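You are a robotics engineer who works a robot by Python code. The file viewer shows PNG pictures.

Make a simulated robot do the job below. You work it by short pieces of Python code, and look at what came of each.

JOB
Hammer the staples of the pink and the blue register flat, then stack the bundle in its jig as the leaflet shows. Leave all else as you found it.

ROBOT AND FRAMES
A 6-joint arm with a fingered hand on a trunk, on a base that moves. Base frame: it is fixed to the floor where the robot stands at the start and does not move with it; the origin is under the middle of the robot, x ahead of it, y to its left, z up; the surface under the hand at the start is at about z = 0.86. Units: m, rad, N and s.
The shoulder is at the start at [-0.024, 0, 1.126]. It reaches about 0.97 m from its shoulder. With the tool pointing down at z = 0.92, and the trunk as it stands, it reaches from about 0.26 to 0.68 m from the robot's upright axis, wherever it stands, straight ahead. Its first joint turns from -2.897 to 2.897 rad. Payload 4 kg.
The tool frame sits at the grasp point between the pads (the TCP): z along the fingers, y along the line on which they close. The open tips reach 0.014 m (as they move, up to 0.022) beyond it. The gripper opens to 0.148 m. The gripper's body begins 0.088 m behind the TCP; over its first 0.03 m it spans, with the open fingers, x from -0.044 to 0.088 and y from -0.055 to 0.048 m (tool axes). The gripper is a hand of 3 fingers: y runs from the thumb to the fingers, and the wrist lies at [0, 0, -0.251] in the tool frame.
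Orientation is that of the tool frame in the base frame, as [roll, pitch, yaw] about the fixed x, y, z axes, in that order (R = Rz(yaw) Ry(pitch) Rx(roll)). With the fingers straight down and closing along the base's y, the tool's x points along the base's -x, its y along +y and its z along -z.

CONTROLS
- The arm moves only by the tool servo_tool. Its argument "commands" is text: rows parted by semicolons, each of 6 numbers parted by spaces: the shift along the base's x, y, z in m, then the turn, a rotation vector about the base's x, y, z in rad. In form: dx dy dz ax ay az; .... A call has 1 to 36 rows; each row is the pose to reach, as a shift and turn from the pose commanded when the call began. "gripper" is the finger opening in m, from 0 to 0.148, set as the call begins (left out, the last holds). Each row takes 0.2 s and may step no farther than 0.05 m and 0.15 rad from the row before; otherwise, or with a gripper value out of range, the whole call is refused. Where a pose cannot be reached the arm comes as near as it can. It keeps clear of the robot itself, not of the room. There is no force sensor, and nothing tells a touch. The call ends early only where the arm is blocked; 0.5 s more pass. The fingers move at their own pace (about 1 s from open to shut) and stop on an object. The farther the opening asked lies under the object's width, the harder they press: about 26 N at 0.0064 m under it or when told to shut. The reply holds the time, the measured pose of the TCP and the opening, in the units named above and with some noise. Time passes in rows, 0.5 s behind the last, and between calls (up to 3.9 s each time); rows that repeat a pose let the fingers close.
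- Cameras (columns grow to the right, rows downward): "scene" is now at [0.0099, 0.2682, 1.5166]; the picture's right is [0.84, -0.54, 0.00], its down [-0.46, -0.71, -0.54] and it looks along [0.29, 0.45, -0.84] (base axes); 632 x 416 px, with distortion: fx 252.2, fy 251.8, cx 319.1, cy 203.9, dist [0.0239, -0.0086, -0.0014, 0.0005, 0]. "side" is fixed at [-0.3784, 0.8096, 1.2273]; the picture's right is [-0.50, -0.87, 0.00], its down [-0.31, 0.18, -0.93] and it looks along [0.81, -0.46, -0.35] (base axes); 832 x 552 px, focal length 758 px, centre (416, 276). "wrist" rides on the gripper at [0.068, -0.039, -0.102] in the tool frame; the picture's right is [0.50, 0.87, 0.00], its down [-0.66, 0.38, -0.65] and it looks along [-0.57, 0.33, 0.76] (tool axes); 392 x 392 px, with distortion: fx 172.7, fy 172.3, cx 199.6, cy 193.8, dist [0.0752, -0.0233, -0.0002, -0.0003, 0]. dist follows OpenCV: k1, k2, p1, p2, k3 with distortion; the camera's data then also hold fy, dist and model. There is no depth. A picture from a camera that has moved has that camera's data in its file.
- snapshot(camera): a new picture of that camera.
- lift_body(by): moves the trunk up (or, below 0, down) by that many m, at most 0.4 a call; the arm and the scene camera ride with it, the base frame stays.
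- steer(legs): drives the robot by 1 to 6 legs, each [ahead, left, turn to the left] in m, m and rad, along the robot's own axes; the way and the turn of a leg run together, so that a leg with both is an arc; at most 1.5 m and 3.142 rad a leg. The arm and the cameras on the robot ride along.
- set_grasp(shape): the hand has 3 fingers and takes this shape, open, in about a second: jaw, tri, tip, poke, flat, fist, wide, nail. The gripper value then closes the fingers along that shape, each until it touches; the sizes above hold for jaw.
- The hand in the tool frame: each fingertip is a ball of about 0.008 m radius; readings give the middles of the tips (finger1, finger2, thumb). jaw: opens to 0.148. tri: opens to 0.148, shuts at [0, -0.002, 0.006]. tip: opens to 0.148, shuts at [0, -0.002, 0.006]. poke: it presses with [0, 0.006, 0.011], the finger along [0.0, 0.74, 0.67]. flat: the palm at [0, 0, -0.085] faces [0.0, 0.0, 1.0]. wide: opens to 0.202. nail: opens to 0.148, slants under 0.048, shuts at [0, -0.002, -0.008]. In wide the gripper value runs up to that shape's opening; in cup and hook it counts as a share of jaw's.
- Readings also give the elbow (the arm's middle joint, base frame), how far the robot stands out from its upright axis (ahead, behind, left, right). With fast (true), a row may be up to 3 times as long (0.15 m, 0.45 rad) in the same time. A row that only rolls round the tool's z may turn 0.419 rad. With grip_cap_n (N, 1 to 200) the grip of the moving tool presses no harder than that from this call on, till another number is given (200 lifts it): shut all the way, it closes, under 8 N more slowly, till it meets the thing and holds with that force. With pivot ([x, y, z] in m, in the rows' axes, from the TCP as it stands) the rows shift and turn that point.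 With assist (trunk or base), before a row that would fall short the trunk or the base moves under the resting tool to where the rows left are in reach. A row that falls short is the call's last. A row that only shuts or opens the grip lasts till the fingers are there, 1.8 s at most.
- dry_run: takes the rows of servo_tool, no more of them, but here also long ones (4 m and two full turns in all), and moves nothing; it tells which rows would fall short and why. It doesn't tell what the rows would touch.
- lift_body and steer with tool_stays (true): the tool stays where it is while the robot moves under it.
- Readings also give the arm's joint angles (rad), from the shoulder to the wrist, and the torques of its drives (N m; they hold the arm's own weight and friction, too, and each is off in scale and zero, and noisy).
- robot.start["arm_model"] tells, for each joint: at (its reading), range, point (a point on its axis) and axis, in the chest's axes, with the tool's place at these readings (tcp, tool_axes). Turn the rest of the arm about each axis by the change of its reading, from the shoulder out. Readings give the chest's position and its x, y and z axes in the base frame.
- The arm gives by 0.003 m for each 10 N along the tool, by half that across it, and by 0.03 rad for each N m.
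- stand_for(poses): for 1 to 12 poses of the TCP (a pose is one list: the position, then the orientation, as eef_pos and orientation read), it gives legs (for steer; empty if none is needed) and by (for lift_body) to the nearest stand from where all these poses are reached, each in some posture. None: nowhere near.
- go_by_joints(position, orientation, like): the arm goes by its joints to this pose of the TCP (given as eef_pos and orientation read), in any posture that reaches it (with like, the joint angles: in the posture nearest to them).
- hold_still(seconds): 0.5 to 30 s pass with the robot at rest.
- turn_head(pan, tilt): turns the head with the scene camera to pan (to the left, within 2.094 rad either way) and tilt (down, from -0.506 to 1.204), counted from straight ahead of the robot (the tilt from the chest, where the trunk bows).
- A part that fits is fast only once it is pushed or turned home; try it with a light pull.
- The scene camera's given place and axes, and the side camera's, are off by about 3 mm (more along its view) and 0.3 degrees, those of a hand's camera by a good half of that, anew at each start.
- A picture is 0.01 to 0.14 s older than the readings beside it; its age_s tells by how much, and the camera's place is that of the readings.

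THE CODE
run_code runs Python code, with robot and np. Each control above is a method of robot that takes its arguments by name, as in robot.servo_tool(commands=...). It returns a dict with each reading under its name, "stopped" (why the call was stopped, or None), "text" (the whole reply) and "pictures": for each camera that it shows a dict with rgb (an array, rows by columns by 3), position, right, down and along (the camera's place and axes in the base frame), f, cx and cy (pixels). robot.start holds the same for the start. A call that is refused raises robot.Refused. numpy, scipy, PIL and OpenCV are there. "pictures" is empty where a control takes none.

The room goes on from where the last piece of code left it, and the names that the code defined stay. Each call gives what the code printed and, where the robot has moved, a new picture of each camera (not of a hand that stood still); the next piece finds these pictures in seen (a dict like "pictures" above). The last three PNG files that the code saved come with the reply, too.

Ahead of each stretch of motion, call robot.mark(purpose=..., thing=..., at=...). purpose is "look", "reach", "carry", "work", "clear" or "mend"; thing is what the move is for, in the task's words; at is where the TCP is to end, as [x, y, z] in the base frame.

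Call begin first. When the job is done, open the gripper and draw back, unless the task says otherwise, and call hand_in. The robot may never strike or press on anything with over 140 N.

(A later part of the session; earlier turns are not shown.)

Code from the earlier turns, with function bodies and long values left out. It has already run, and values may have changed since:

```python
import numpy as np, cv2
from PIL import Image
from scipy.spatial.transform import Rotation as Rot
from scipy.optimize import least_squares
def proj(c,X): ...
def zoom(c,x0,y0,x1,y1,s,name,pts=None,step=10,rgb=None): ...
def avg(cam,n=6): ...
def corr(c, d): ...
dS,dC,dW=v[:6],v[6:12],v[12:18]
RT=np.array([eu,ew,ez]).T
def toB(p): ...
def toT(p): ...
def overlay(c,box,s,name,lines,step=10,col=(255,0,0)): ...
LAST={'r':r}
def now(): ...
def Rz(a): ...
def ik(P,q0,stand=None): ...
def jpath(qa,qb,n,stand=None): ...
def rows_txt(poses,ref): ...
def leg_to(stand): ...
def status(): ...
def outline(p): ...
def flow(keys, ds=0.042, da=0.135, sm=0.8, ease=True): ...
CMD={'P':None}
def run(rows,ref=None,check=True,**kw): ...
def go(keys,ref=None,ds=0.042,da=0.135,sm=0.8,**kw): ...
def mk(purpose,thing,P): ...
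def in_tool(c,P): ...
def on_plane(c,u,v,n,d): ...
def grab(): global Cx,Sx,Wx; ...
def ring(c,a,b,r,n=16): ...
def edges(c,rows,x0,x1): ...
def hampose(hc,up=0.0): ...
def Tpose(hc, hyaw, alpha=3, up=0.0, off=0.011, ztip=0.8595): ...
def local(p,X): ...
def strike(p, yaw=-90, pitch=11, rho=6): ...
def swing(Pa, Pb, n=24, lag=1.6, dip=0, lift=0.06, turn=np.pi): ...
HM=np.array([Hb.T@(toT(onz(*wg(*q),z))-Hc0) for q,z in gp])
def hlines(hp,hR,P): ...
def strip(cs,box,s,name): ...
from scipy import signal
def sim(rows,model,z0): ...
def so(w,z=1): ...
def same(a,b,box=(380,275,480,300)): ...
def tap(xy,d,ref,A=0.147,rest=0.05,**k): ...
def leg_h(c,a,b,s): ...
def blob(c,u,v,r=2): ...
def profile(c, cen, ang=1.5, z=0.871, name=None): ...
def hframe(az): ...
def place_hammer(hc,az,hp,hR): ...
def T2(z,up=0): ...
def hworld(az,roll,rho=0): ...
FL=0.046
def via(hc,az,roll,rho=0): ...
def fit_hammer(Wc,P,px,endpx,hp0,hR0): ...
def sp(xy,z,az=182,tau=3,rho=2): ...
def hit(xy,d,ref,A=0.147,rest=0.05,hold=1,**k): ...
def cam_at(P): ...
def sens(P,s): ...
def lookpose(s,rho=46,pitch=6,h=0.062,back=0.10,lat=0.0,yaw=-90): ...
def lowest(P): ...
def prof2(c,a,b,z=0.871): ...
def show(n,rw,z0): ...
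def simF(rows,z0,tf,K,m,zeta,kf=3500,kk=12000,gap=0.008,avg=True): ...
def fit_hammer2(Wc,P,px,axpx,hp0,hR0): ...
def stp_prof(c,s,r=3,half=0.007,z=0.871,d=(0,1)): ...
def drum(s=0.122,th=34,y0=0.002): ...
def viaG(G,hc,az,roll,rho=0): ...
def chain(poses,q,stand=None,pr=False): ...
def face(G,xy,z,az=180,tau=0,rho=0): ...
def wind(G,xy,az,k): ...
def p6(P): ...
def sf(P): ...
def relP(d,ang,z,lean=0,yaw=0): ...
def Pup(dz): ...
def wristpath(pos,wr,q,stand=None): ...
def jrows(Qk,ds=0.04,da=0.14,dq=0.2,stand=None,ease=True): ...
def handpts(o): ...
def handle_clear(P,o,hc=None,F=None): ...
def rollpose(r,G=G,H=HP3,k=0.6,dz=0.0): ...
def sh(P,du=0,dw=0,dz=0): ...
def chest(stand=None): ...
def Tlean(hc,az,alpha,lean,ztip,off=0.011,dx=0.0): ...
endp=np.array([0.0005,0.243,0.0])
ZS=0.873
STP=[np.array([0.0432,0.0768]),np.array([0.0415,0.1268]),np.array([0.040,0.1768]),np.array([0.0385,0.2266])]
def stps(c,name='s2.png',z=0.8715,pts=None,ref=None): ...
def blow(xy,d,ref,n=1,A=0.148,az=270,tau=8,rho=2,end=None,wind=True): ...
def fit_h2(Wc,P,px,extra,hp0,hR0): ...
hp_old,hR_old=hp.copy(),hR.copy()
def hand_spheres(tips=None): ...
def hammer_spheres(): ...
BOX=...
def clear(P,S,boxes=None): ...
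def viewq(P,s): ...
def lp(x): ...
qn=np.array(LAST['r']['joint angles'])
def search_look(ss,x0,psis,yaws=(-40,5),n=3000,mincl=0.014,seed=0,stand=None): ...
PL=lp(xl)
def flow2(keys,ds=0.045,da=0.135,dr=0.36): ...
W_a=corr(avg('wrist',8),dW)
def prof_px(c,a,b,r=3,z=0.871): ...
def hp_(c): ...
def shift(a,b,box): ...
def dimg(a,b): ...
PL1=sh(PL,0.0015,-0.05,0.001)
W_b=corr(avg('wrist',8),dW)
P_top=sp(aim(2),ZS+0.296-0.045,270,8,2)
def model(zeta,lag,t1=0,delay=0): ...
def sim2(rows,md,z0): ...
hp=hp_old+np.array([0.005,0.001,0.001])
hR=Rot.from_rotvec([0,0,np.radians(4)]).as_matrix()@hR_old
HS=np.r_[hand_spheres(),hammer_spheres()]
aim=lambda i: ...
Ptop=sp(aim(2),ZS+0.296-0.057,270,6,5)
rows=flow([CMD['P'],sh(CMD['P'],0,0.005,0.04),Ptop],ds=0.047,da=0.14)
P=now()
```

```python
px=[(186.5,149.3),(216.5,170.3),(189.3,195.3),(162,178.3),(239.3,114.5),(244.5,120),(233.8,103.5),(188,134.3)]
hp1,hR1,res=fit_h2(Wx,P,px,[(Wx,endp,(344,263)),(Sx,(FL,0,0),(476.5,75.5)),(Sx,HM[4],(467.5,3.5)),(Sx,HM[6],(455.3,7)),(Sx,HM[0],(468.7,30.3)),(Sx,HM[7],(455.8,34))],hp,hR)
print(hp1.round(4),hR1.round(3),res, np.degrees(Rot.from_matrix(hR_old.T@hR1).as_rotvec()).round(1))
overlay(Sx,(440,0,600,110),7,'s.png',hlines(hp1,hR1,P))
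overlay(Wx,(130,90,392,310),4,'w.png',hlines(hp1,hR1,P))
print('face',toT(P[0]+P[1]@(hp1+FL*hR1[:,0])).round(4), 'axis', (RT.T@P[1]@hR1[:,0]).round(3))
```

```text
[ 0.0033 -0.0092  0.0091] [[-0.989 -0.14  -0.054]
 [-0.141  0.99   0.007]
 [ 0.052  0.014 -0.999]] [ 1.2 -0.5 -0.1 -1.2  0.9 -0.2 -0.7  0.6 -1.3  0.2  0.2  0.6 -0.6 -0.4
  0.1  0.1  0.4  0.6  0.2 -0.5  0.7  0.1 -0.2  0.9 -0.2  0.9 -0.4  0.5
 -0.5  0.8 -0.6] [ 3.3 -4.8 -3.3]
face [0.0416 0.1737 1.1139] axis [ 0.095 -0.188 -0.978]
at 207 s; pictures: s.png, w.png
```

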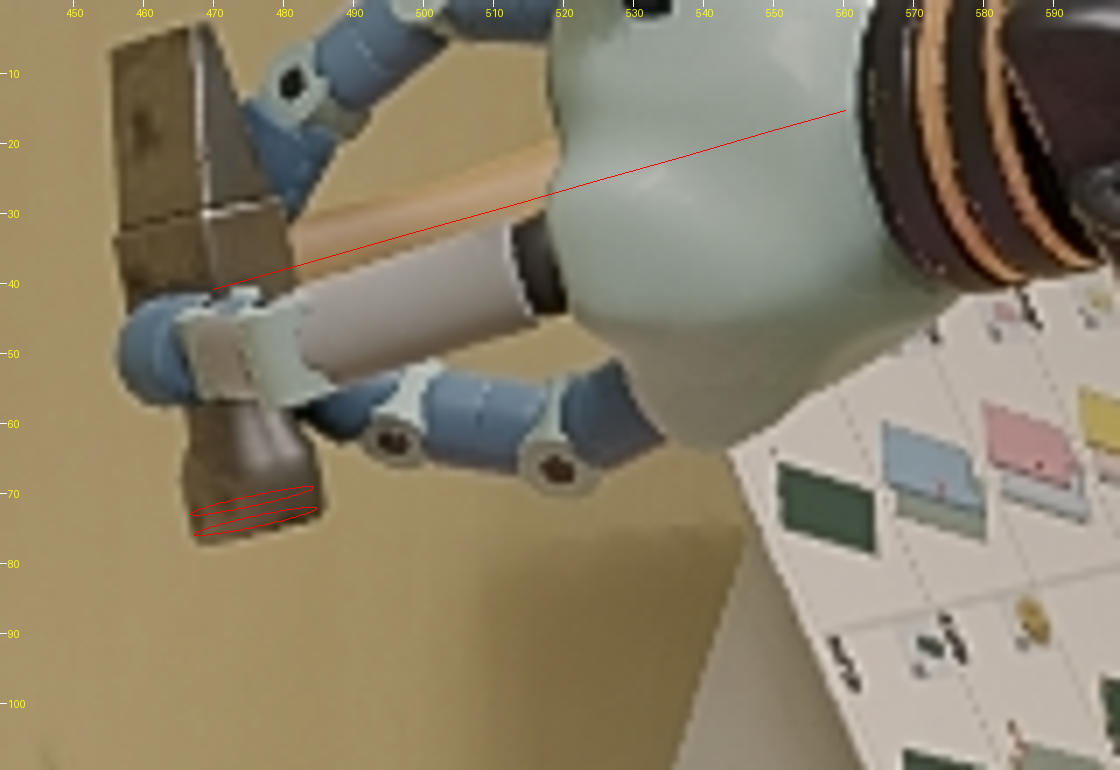

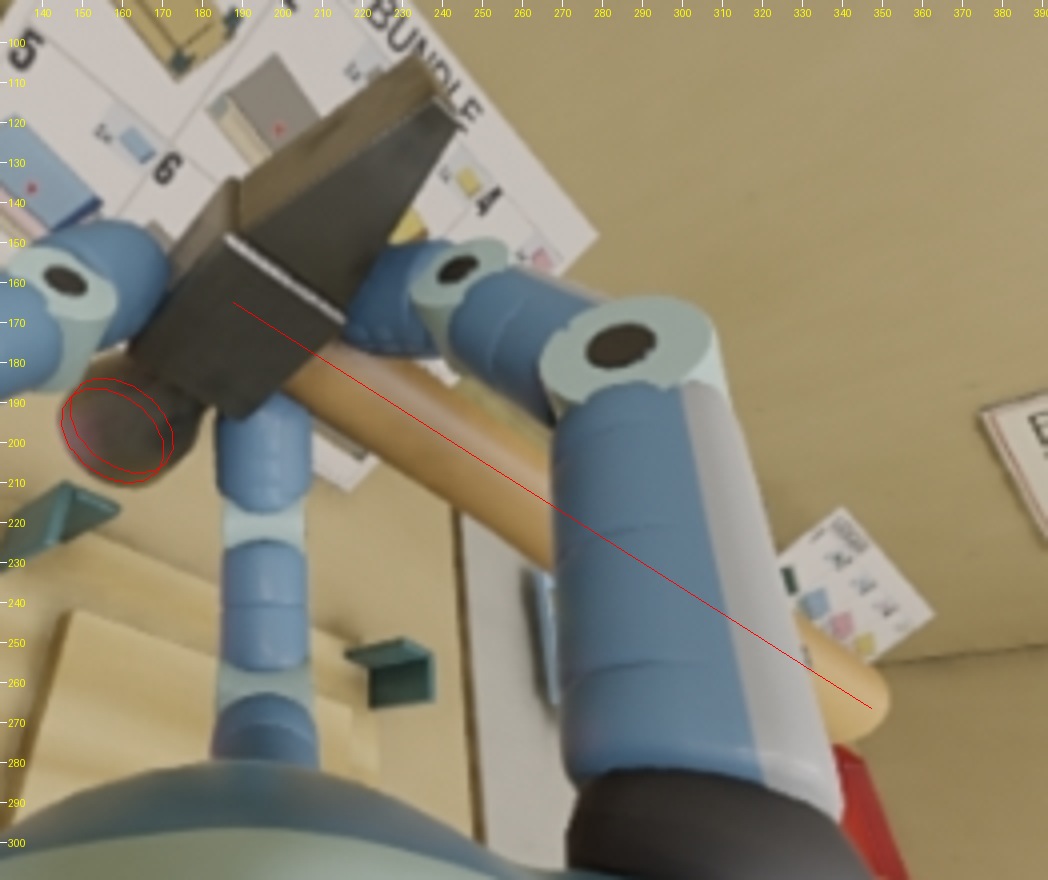

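```python
hp,hR=hp1,hR1; HS=np.r_[hand_spheres(),hammer_spheres()]; H0=hand_spheres()
for tau in (3,5,8):
    Pb=sp(aim(2),0.872,270,tau,4); q,e=ik(Pb,qn)
    X=np.array([toT(Pb[0]+Pb[1]@s[:3]) for s in H0])
    print(tau,(RT.T@Pb[1][:,2]).round(3),toT(Pb[0]).round(4),clear(Pb,H0),clear(sh(Pb,0,0,-0.012),H0),clear(Pb,hammer_spheres()[:12]),q.round(2), ik(sp(aim(2),0.816,270,tau,4),qn)[0].round(2), ik(sp(aim(2),1.112,270,tau,4),qn)[0].round(2))
```

```text
3 [ 0.022  0.994 -0.103] [0.0458 0.1668 0.9175] [(0.0079, 'pink', 30), (0.0124, 'pNLa', 28)] [(-0.0041, 'pink', 30), (0.0049, 'plate', 30)] [(0.0332, 'pink', 0), (0.0341, 'pFLa', 3)] [ 0.57  1.04  0.    1.57  2.55  1.15 -1.49] [ 0.56  1.17  0.    1.47  2.57  1.18 -1.52] [ 0.6   0.55  0.    1.68  2.36  0.87 -1.19]
5 [ 0.024  0.99  -0.138] [0.0457 0.1683 0.9177] [(0.0117, 'pink', 30), (0.0127, 'pNLa', 28)] [(-0.0003, 'pink', 30), (0.0087, 'plate', 30)] [(0.0325, 'pFLa', 3), (0.0331, 'pink', 0)] [ 0.57  1.02  0.    1.57  2.54  1.1  -1.48] [ 0.56  1.15  0.    1.48  2.56  1.13 -1.51] [ 0.6   0.54  0.    1.67  2.33  0.82 -1.16]
8 [ 0.028  0.982 -0.189] [0.0457 0.1707 0.9179] [(0.014, 'pNLa', 28), (0.0147, 'pink', 15)] [(0.0055, 'pink', 30), (0.0128, 'plate', 12)] [(0.0301, 'pFLa', 3), (0.0328, 'pink', 0)] [ 0.56  1.    0.    1.58  2.52  1.03 -1.46] [ 0.56  1.13  0.    1.49  2.55  1.07 -1.5 ] [ 0.6   0.53  0.    1.65  2.26  0.75 -1.09]
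at 207 s; pictures: none, as the robot has not moved
```

```python
aim=lambda i: STP[i]+np.array([0.001,-0.006])
Sb=corr(avg('side',8),dS)
rows=blow(aim(2),0.057,CMD['P'],tau=8,rho=4,wind=False)
print([toT(r[0]).round(3) for r in rows], toT(CMD['P'][0]).round(3))
print(np.linalg.norm(rows[0][0]-CMD['P'][0]))
r=run(rows,CMD['P'],fast=True); print(toT(CMD['P'][0]).round(4))
grab(); P=now(); Sc=corr(avg('side',8),dS)
overlay(Sx,(440,0,600,110),7,'s.png',hlines(hp,hR,P))
overlay(Wx,(130,90,392,310),4,'w.png',hlines(hp,hR,P))
Image.fromarray(dimg(Sb,Sc)).resize((1190,455),Image.NEAREST).save('d.png')
for nm,box in [('pink text',(345,243,418,285)),('pink left corner',(298,280,335,305)),('pink front corner',(425,315,455,340)),('post',(440,186,470,232))]: print(nm,shift(Sb,Sc,box))
```

```text
[array([0.047, 0.168, 1.01 ]), array([0.047, 0.168, 0.862]), array([0.047, 0.168, 1.01 ]), array([0.047, 0.168, 1.158])] [0.046 0.169 1.16 ]
0.1504155440139962
Traceback (most recent call last):
  File "code154", line 6, in <module>
    r=run(rows,CMD['P'],fast=True); print(toT(CMD['P'][0]).round(4))
  File "code18", line 30, in run
    r=upd(robot.servo_tool(commands=txt,**kw)); ref=part[-1]; CMD['P']=ref
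          ~~~~~~~~~~~~~~~~^^^^^^^^^^^^^^^^^^^
Refused: row 1 steps farther than a row can; nothing moved
at 207 s; pictures: scene, wrist, side
```

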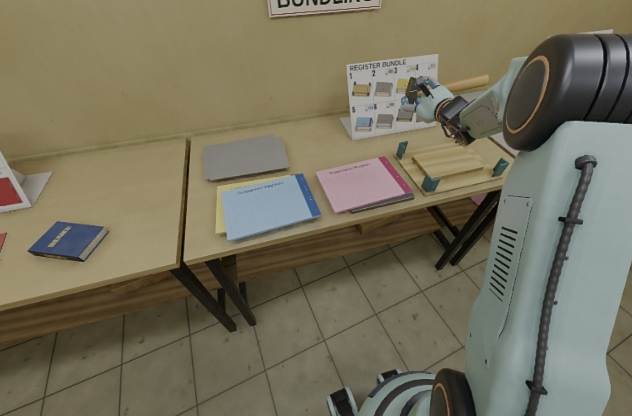

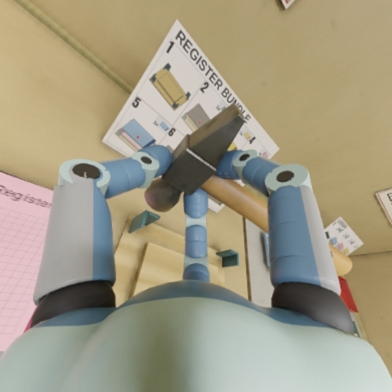

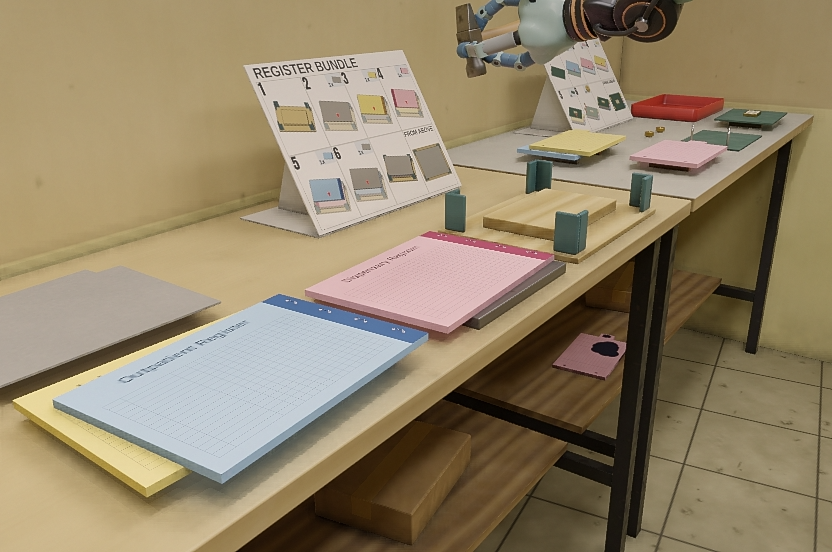

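```python
rows[0]=((CMD['P'][0]+rows[1][0])/2,rows[0][1])
r=run(rows,CMD['P'],fast=True); print(toT(CMD['P'][0]).round(4))
def after(Sb):
    global P,Sc
    grab(); P=now(); Sc=corr(avg('side',8),dS)
    overlay(Sx,(440,0,600,110),7,'s.png',hlines(hp,hR,P))
    overlay(Wx,(130,90,392,310),4,'w.png',hlines(hp,hR,P))
    Image.fromarray(dimg(Sb,Sc)).resize((1190,455),Image.NEAREST).save('d.png')
    for nm,box in [('pink text',(345,243,418,285)),('pink left corner',(298,280,335,305)),('pink front corner',(425,315,455,340)),('post',(440,186,470,232))]: print(nm,shift(Sb,Sc,box))
after(Sb)
```

```text
t 209.5 stopped None | TCP [0.0466 0.1698 1.1625] z [ 0.028  0.982 -0.186] y [0.978 0.011 0.206] | grip 0.023 [[0.0169, 0.009, 0.0051], [-0.0159, 0.0099, 0.0061], [0.0004, -0.0199, 0.0056]]
  base [-0.253 -0.506] 0.014 q [0.602, 0.522, 0.0, 1.639, 2.248, 0.747, -1.073] tau [1.67, -18.58, -0.26, -7.94, 0.47, 0.8, -0.01] chest z 1.1295
[0.0467 0.1677 1.1579]
pink text [0.068 0.034]
pink left corner [-0.26  0.22]
pink front corner [0.131 0.232]
post [-0.013 -0.037]
at 210 s; pictures: scene, wrist, side, s.png, w.png, d.png
```

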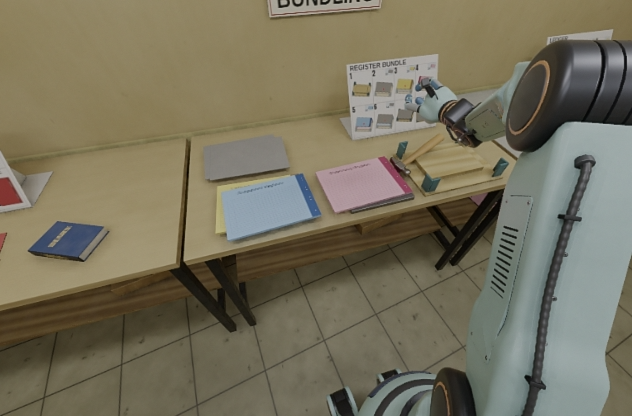

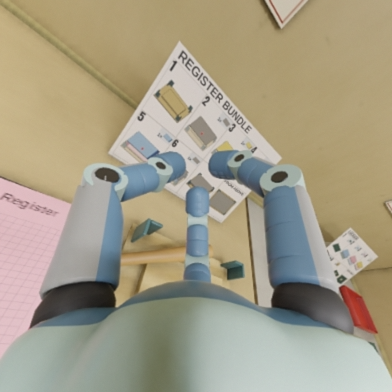

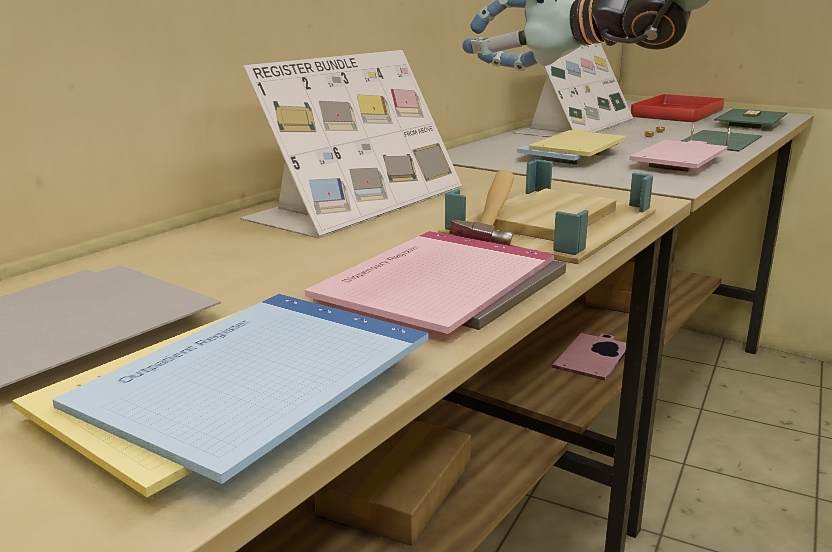

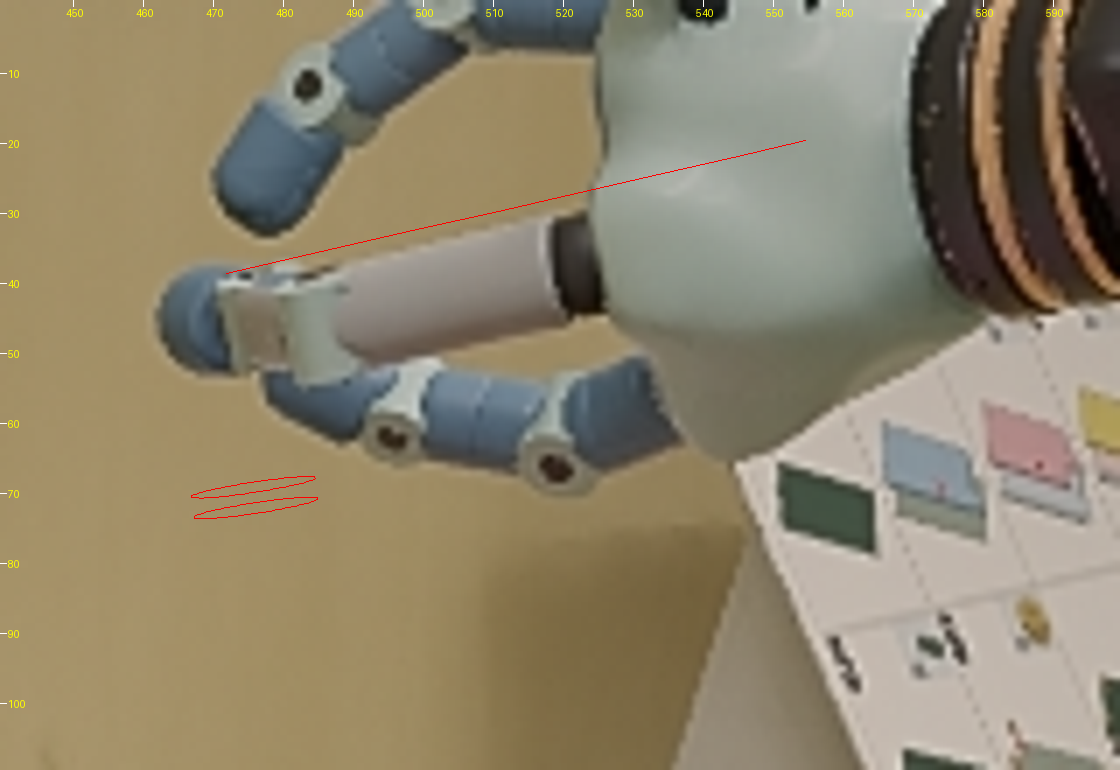

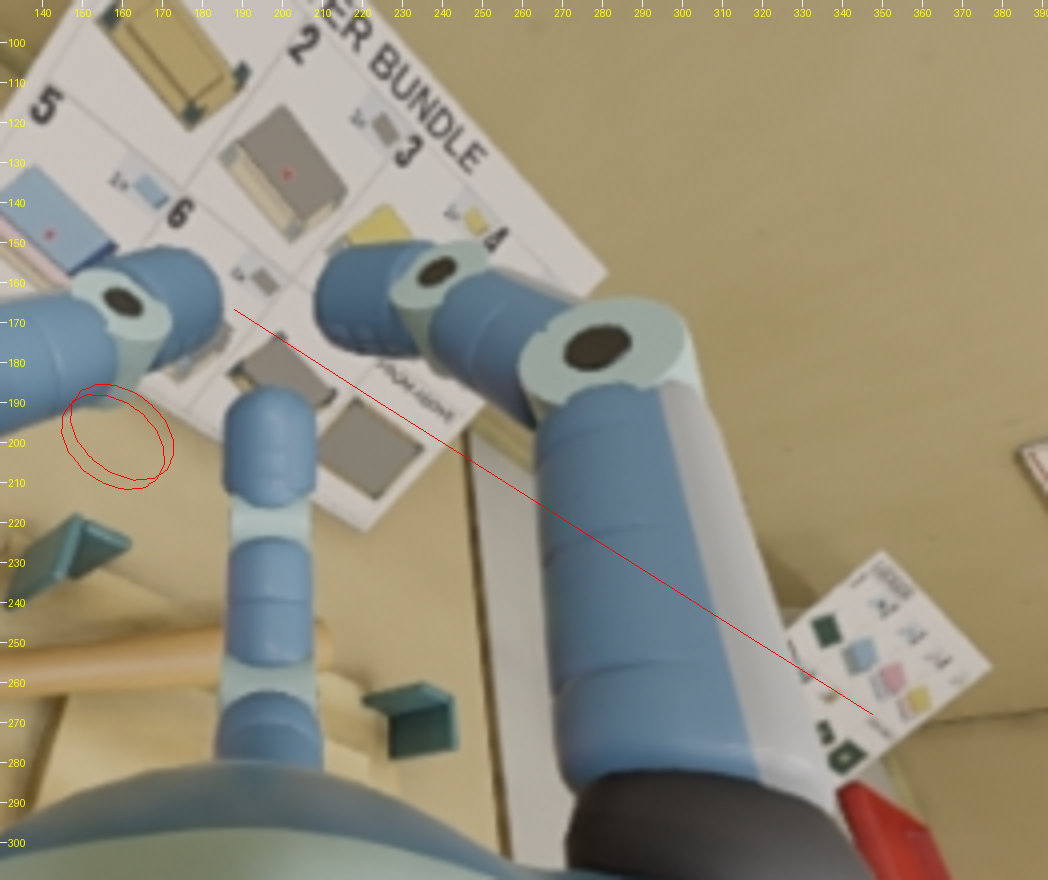

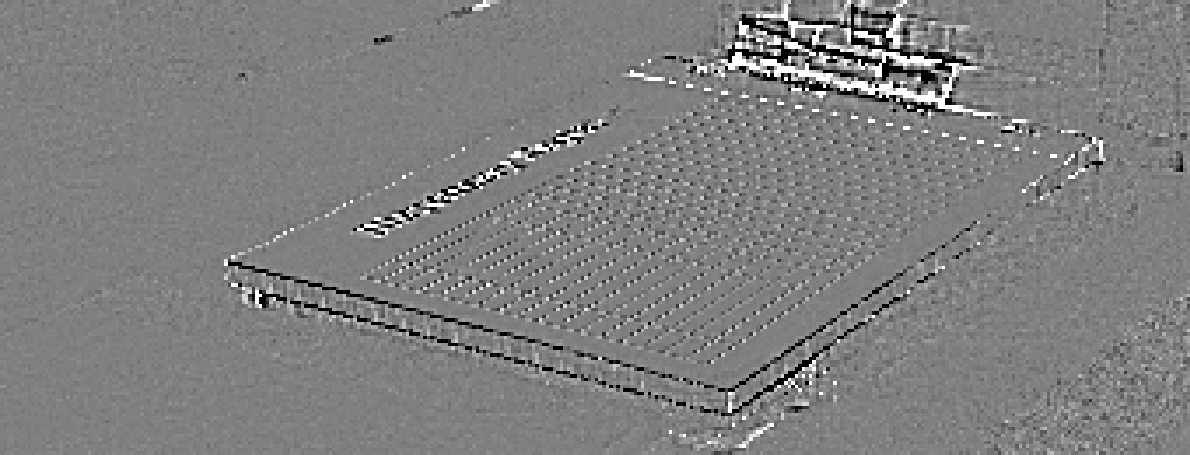

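```python
stps(Sc,ref=Sb)
zoom(Sx,420,155,600,275,7,'s.png')
zoom(Cx,370,120,490,210,10,'c.png')
```

```text
at 210 s; pictures: s2.png, s.png, c.png
```

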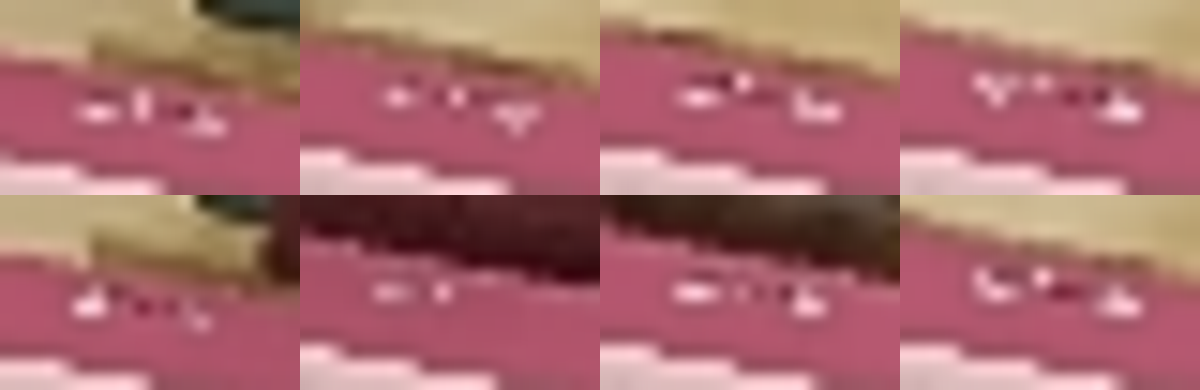

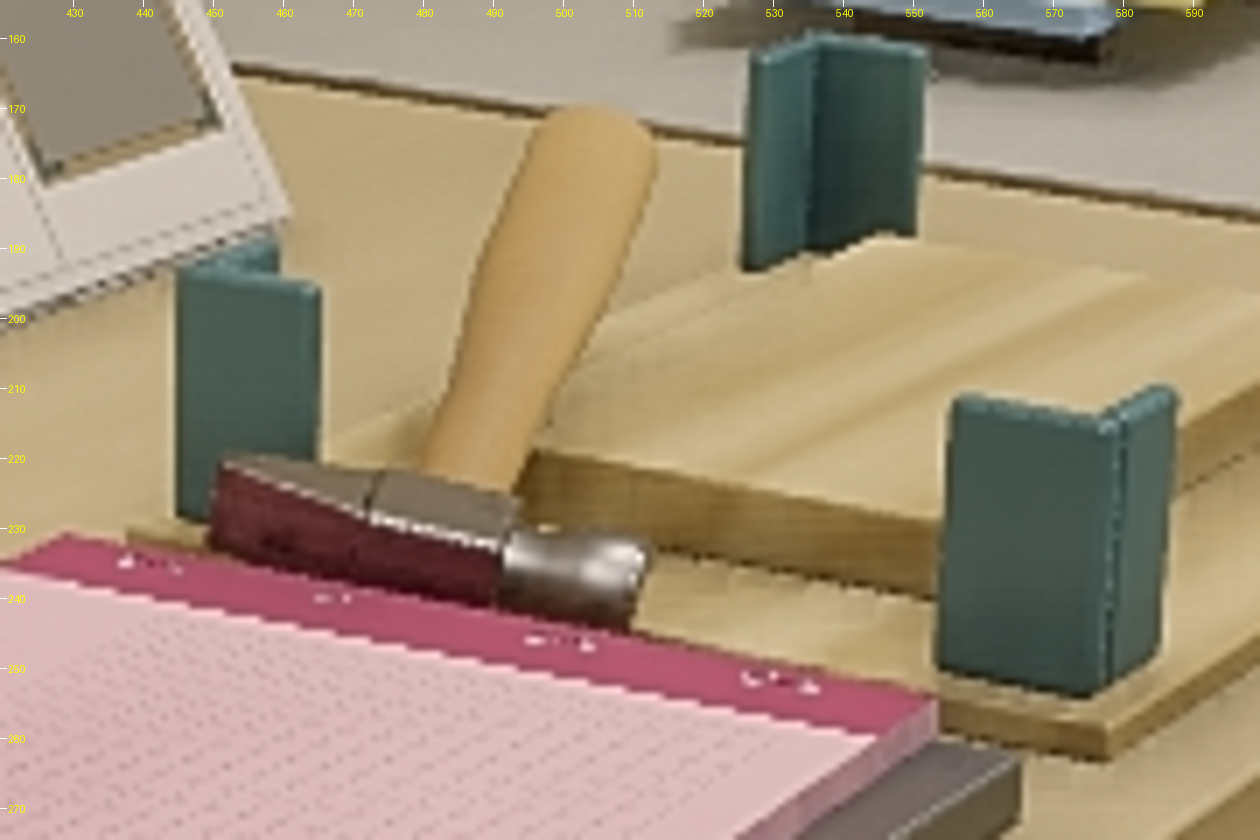

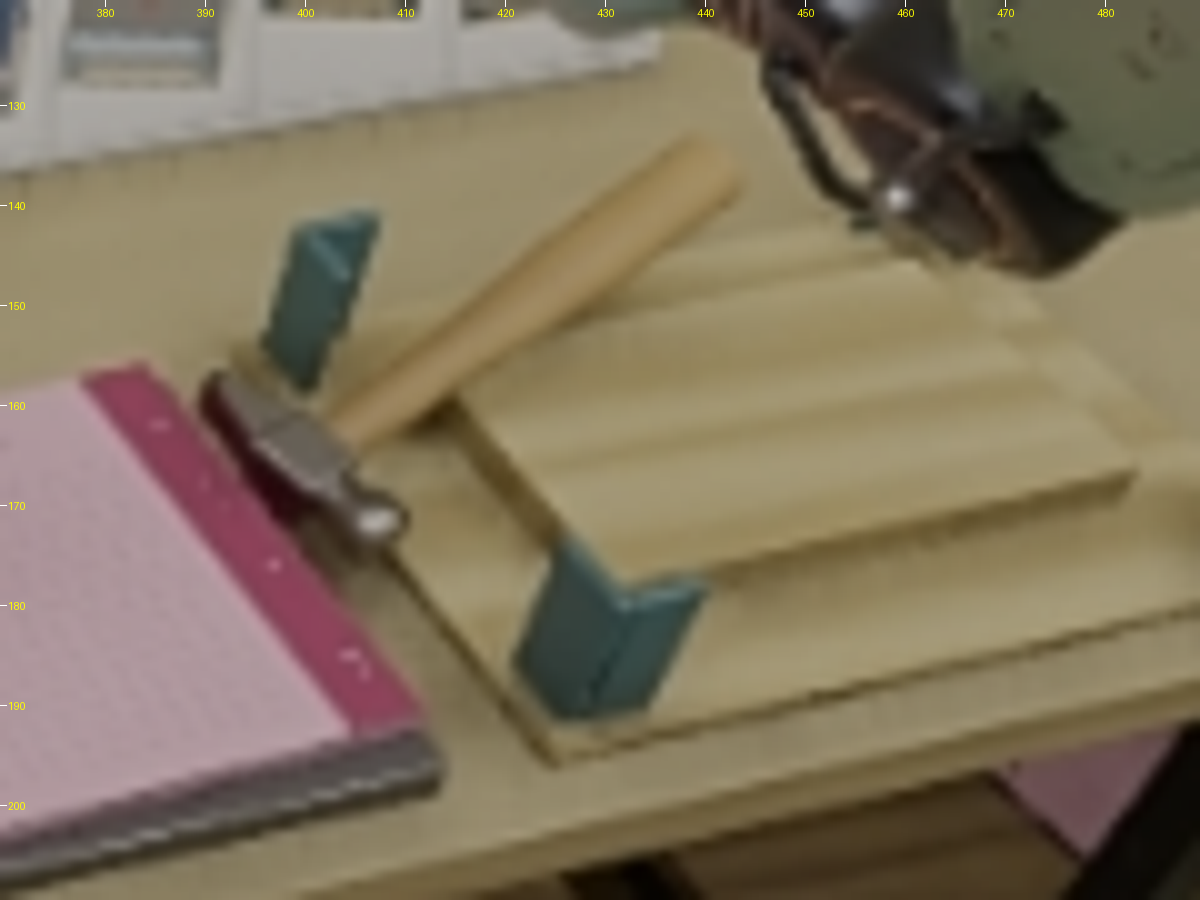

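```python
def fit_world(obs,p0,R0,prior=None):
    def f(x):
        R_=Rot.from_rotvec(x[3:]).as_matrix()@R0; p_=p0+x[:3]
        return np.concatenate([w*(proj(cc,p_+R_@np.array(m))[0]-np.array(q)) for cc,m,q,w in obs])
    o=least_squares(f,np.zeros(6)); x=o.x
    return p0+x[:3],Rot.from_rotvec(x[3:]).as_matrix()@R0,o.fun.round(1)
obs=[(Sx,HM[0],(473.1,228.1),1),(Sx,HM[1],(474,221.6),1),(Sx,HM[2],(493.9,225.3),1),(Sx,HM[3],(491.4,231.4),1),(Sx,HM[4],(451.7,221.3),1),(Sx,HM[5],(455,220.1),.5),(Sx,endp,(505,176.4),1),(Sx,(FL,0,0),(511,238.5),.5),
     (Cx,endp,(441.2,137),1),(Cx,(FL,0,0),(407.8,173.5),1),(Cx,HM[4],(391.5,157.5),1),(Wx,endp,(210,252),.5)]
Hp,HR,res=fit_world(obs,toB([0.075,0.185,0.872]),hframe(288))
print(toT(Hp).round(4),(RT.T@HR).round(3),res)
I3=(np.zeros(3),np.eye(3))
def hl2(Hp,HR):
    L=hlines(Hp,HR,I3); L.append([toT(Hp+HR@HM[i]) for i in (0,1,2,3,0,4,5,1)]); L.append([toT(Hp+HR@HM[i]) for i in (4,6,7,0)]); return L
overlay(Sx,(420,155,600,275),7,'s.png',hl2(Hp,HR))
overlay(Cx,(370,120,490,210),10,'c.png',hl2(Hp,HR))
```

```text
[0.0729 0.1754 0.8757] [[ 0.377  0.923 -0.08 ]
 [-0.917  0.359 -0.174]
 [-0.132  0.139  0.982]] [-1.5 -0.3  0.5 -0.2  0.6 -0.2  0.4  0.6  0.1 -0.1 -1.3 -0.1  0.1  0.1
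  0.4  0.1 -0.2 -0.1  1.3  0.4 -0.5  0.  -0.1 -0.2]
at 210 s; pictures: s.png, c.png
```

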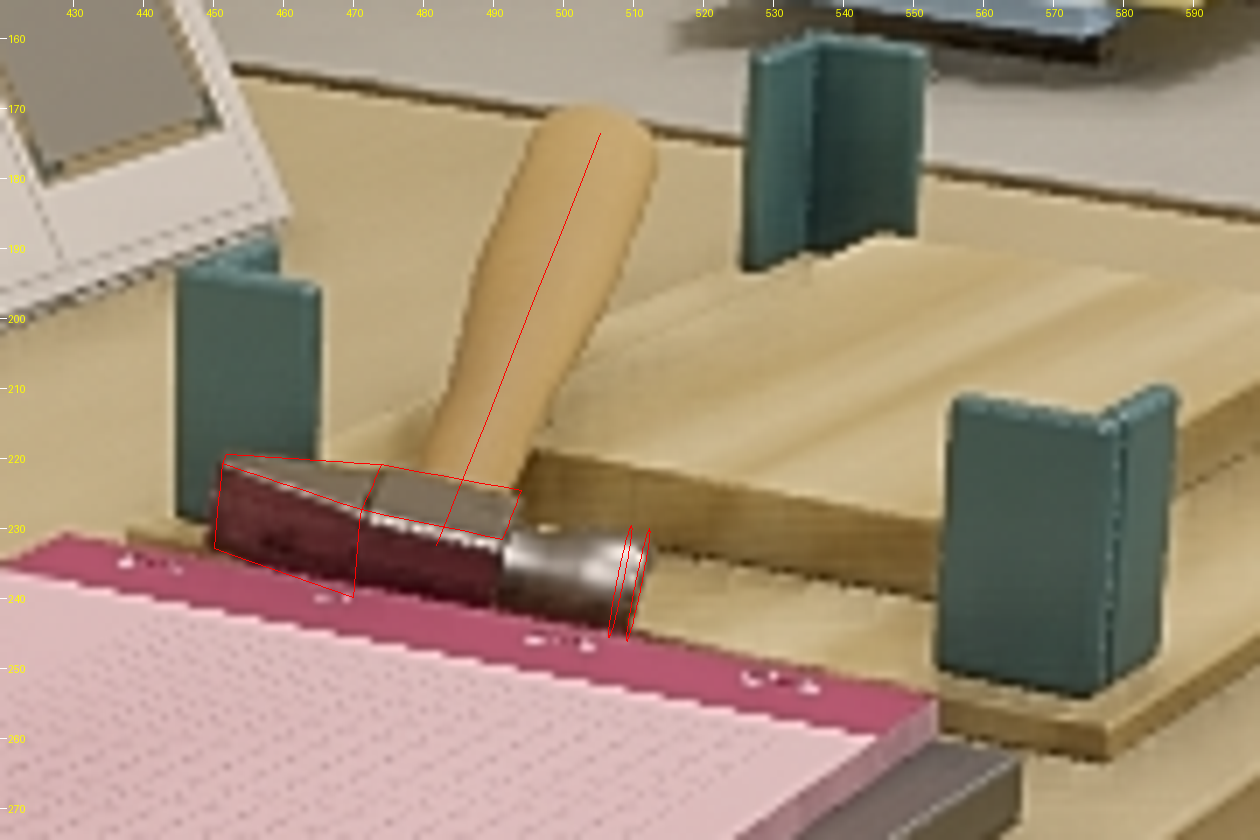

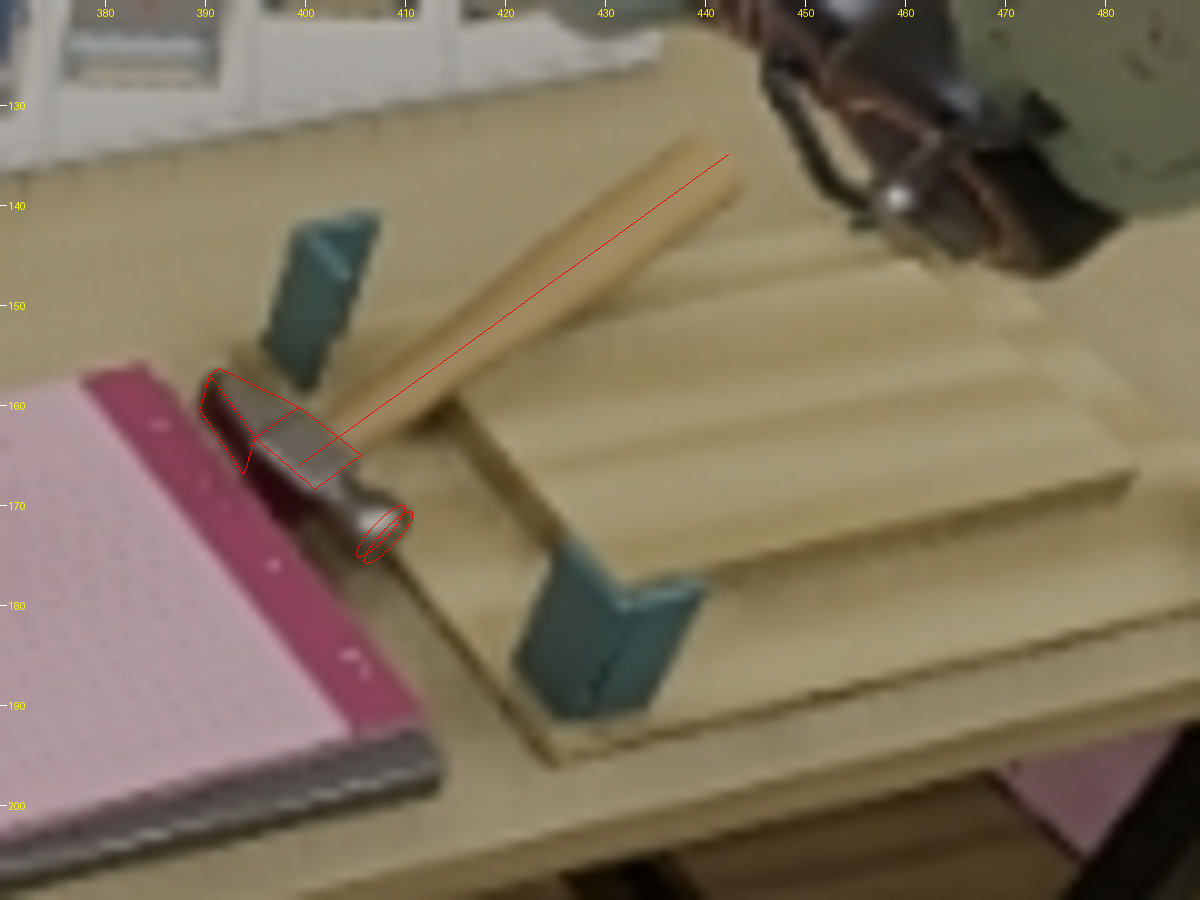

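```python
qn=np.array(LAST['r']['joint angles']); HS=hand_spheres()
BOX['hh']=(0.048,0.105,0.125,0.228,0.892); BOX['hd1']=(0.09,0.18,0.17,0.235,0.903); BOX['hd2']=(0.18,0.31,0.2,0.28,0.928)
def search_look(ss,x0,psis,yaws=(-40,5),pit=(5,30),n=3000,mincl=0.014,seed=0,stand=None):
    rs=np.random.default_rng(seed); best=(0,); x0=np.array(x0,float)
    for it in range(n):
        x=x0+rs.normal(size=6)*np.array([0.04,0.04,0.02,12,8,8])*(1 if it<n/2 else 0.15)
        x[5]=np.clip(x[5],*psis); x[3]=np.clip(x[3],*yaws); x[4]=np.clip(x[4],*pit)
        P=lp(x); qs=[viewq(P,s) for s in ss]
        if any(q is None for q in qs): continue
        sc=min(q[0] for q in qs)
        if sc<=best[0] or min(q[1] for q in qs)<12: continue
        cl=clear(P,HS)
        if cl[0][0]<mincl: continue
        q,e=ik(P,qn,stand)
        if e>2e-3 or abs(q[6])>2.9 or q[5]<0.25: continue
        best=(round(sc,1),[np.round(q_[2]) for q_ in qs],x.round(3),cl,q.round(2))
        if it>200: x0=x
    return best
for psis,pit in [((20,45),(5,45)),((45,70),(5,45)),((45,100),(30,50)),((70,100),(5,30))]:
    print(psis,pit,search_look([STP[2]],[0.06,0.2,0.95,-10,np.mean(pit),np.mean(psis)],psis,yaws=(-40,30),pit=pit))
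```

```text
(20, 45) (5, 45) (np.float64(3.1), [array([131., 262.])], array([ 1.6000e-02,  2.2100e-01,  9.3200e-01, -6.8870e+00,  5.2020e+00,
        4.0588e+01]), [(0.0144, 'hh', 15), (0.015, 'pink', 23)], array([ 0.44,  1.04,  0.  ,  1.49,  2.78,  1.03, -2.06]))
(45, 70) (5, 45) (np.float64(4.3), [array([ 29., 222.])], array([ 3.0000e-02,  2.2100e-01,  9.6500e-01, -5.7480e+00,  6.1150e+00,
        6.5564e+01]), [(0.0334, 'pink', 23), (0.0406, 'hh', 23)], array([ 0.47,  0.97,  0.  ,  1.49,  2.7 ,  0.97, -2.43]))
(45, 100) (30, 50) (np.float64(5.3), [array([ 34., 165.])], array([ 3.1000e-02,  2.4400e-01,  9.3100e-01, -1.4277e+01,  3.0000e+01,
        9.5817e+01]), [(0.0151, 'hh', 18), (0.0177, 'pink', 23)], array([ 0.4 ,  0.92,  0.  ,  1.34,  2.69,  0.32, -2.83]))
(70, 100) (5, 30) (np.float64(6.2), [array([ 28., 168.])], array([ 1.8000e-02,  2.1700e-01,  9.5000e-01, -3.1200e-01,  8.2070e+00,
        9.3997e+01]), [(0.0147, 'hh', 23), (0.0154, 'pink', 23)], array([ 0.49,  0.99,  0.  ,  1.48,  2.56,  0.97, -2.86]))
at 210 s; pictures: none, as the robot has not moved
```

```python
PL=lp([0.030,0.218,0.956,-5.7,6,72]); print(viewq(PL,STP[2]),viewq(PL,STP[3]),clear(PL,HS))
rows=flow([CMD['P'],PL],ds=0.046,da=0.14); print(len(rows),min(clear(p,HS)[0] for p in rows))
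mk('look','staple of the pink register',PL)
r=run(rows,CMD['P'])
grab(); W_c=corr(avg('wrist',8),dW)
Image.fromarray(W_c['rgb']).resize((1176,1176),Image.BICUBIC).save('w.png')
print(proj(W_c,toB(np.array([[s[0],s[1],0.871] for s in STP[2:]]))))
```

```text
None None [(0.0222, 'pink', 23), (0.0304, 'hh', 23)]
9 (0.0222, 'pink', 23)
t 211.7 stopped None | TCP [0.03   0.2199 0.9562] z [ 0.101  0.99  -0.096] y [0.315 0.06  0.947] | grip 0.0221 [[0.0169, 0.009, 0.0051], [-0.0164, 0.0096, 0.0063], [0.0004, -0.0199, 0.0056]]
  base [-0.253 -0.506] 0.014 q [0.475, 0.991, 0.0, 1.485, 2.707, 0.99, -2.55] tau [1.58, -23.22, -0.33, -6.31, 0.27, 1.05, 0.02] chest z 1.1295
[[ 31.69151674 212.06833576]
 [ 84.57182929 158.81084435]]
at 212 s; pictures: scene, wrist, side, w.png
```

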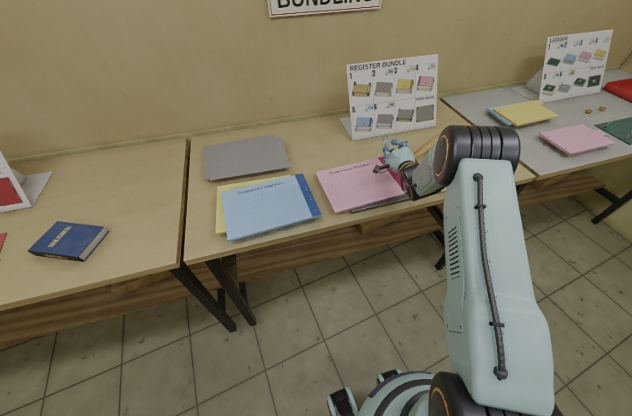

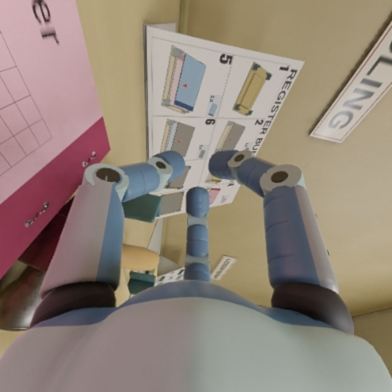

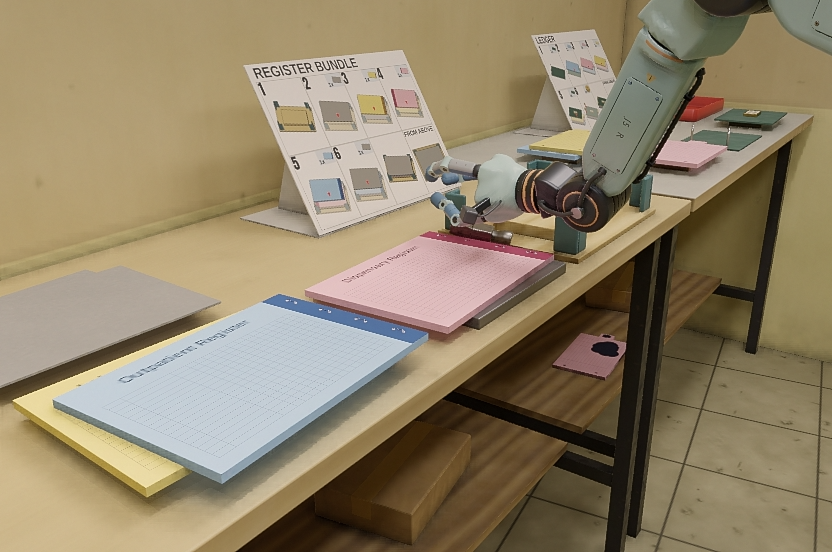

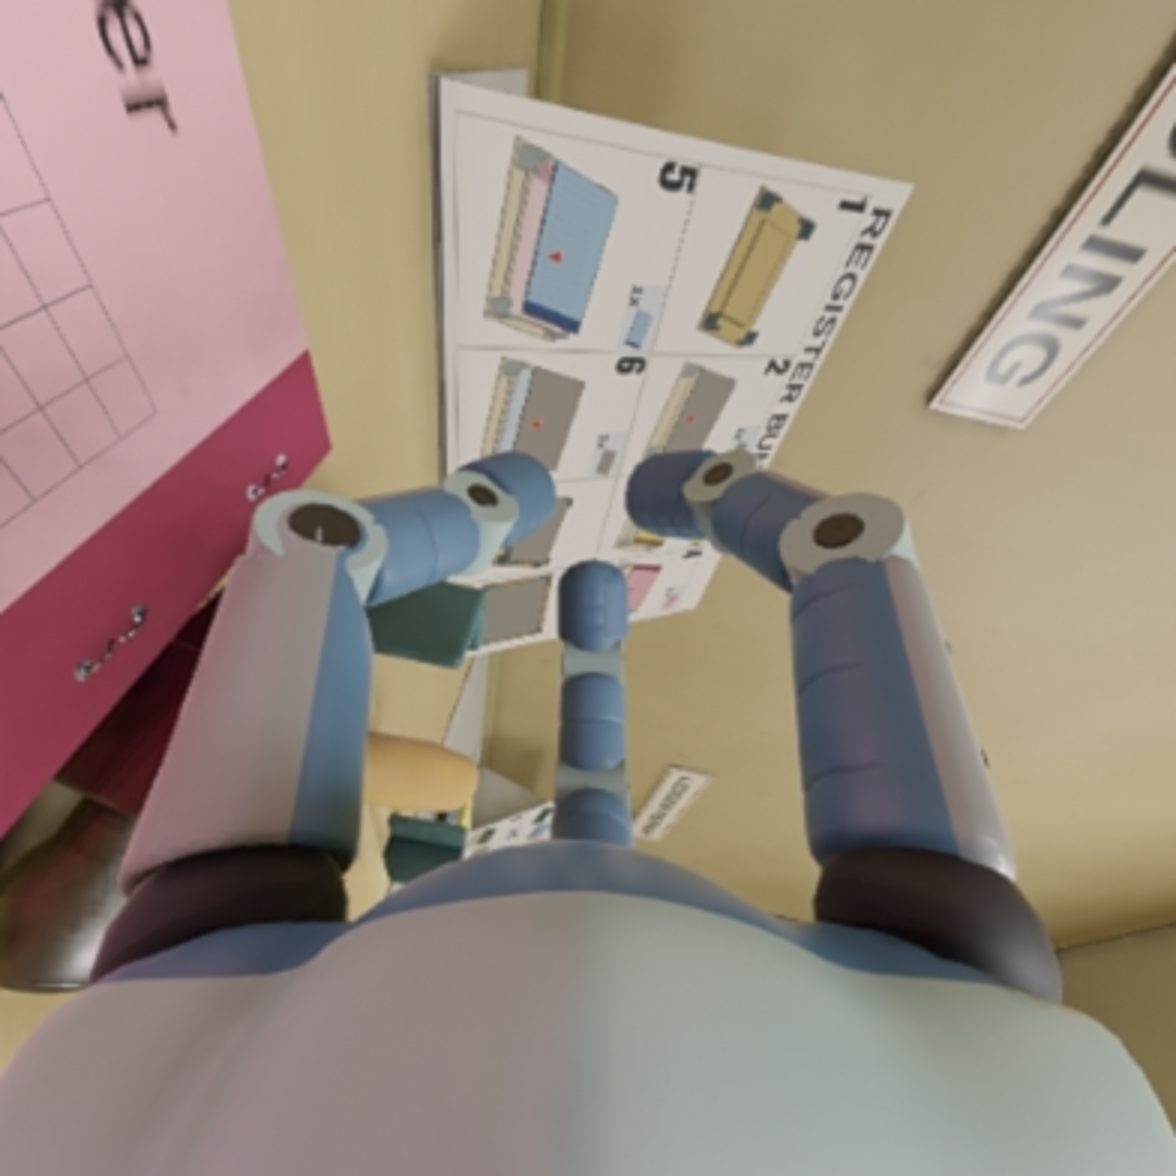

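```python
zoom(W_c,15,145,105,235,13,'w.png')
Image.fromarray(np.concatenate([prof2(W_c,(46,205),(27.5,223.8)),prof2(W_c,(93.8,153.8),(84.3,164.3))],0)).resize((1200,960)).save('p.png')
```

```text
[0.0438 0.1784 0.871 ] 0.0134
[0.0417 0.2312 0.871 ] 0.0135
at 212 s; pictures: w.png, p.png
```

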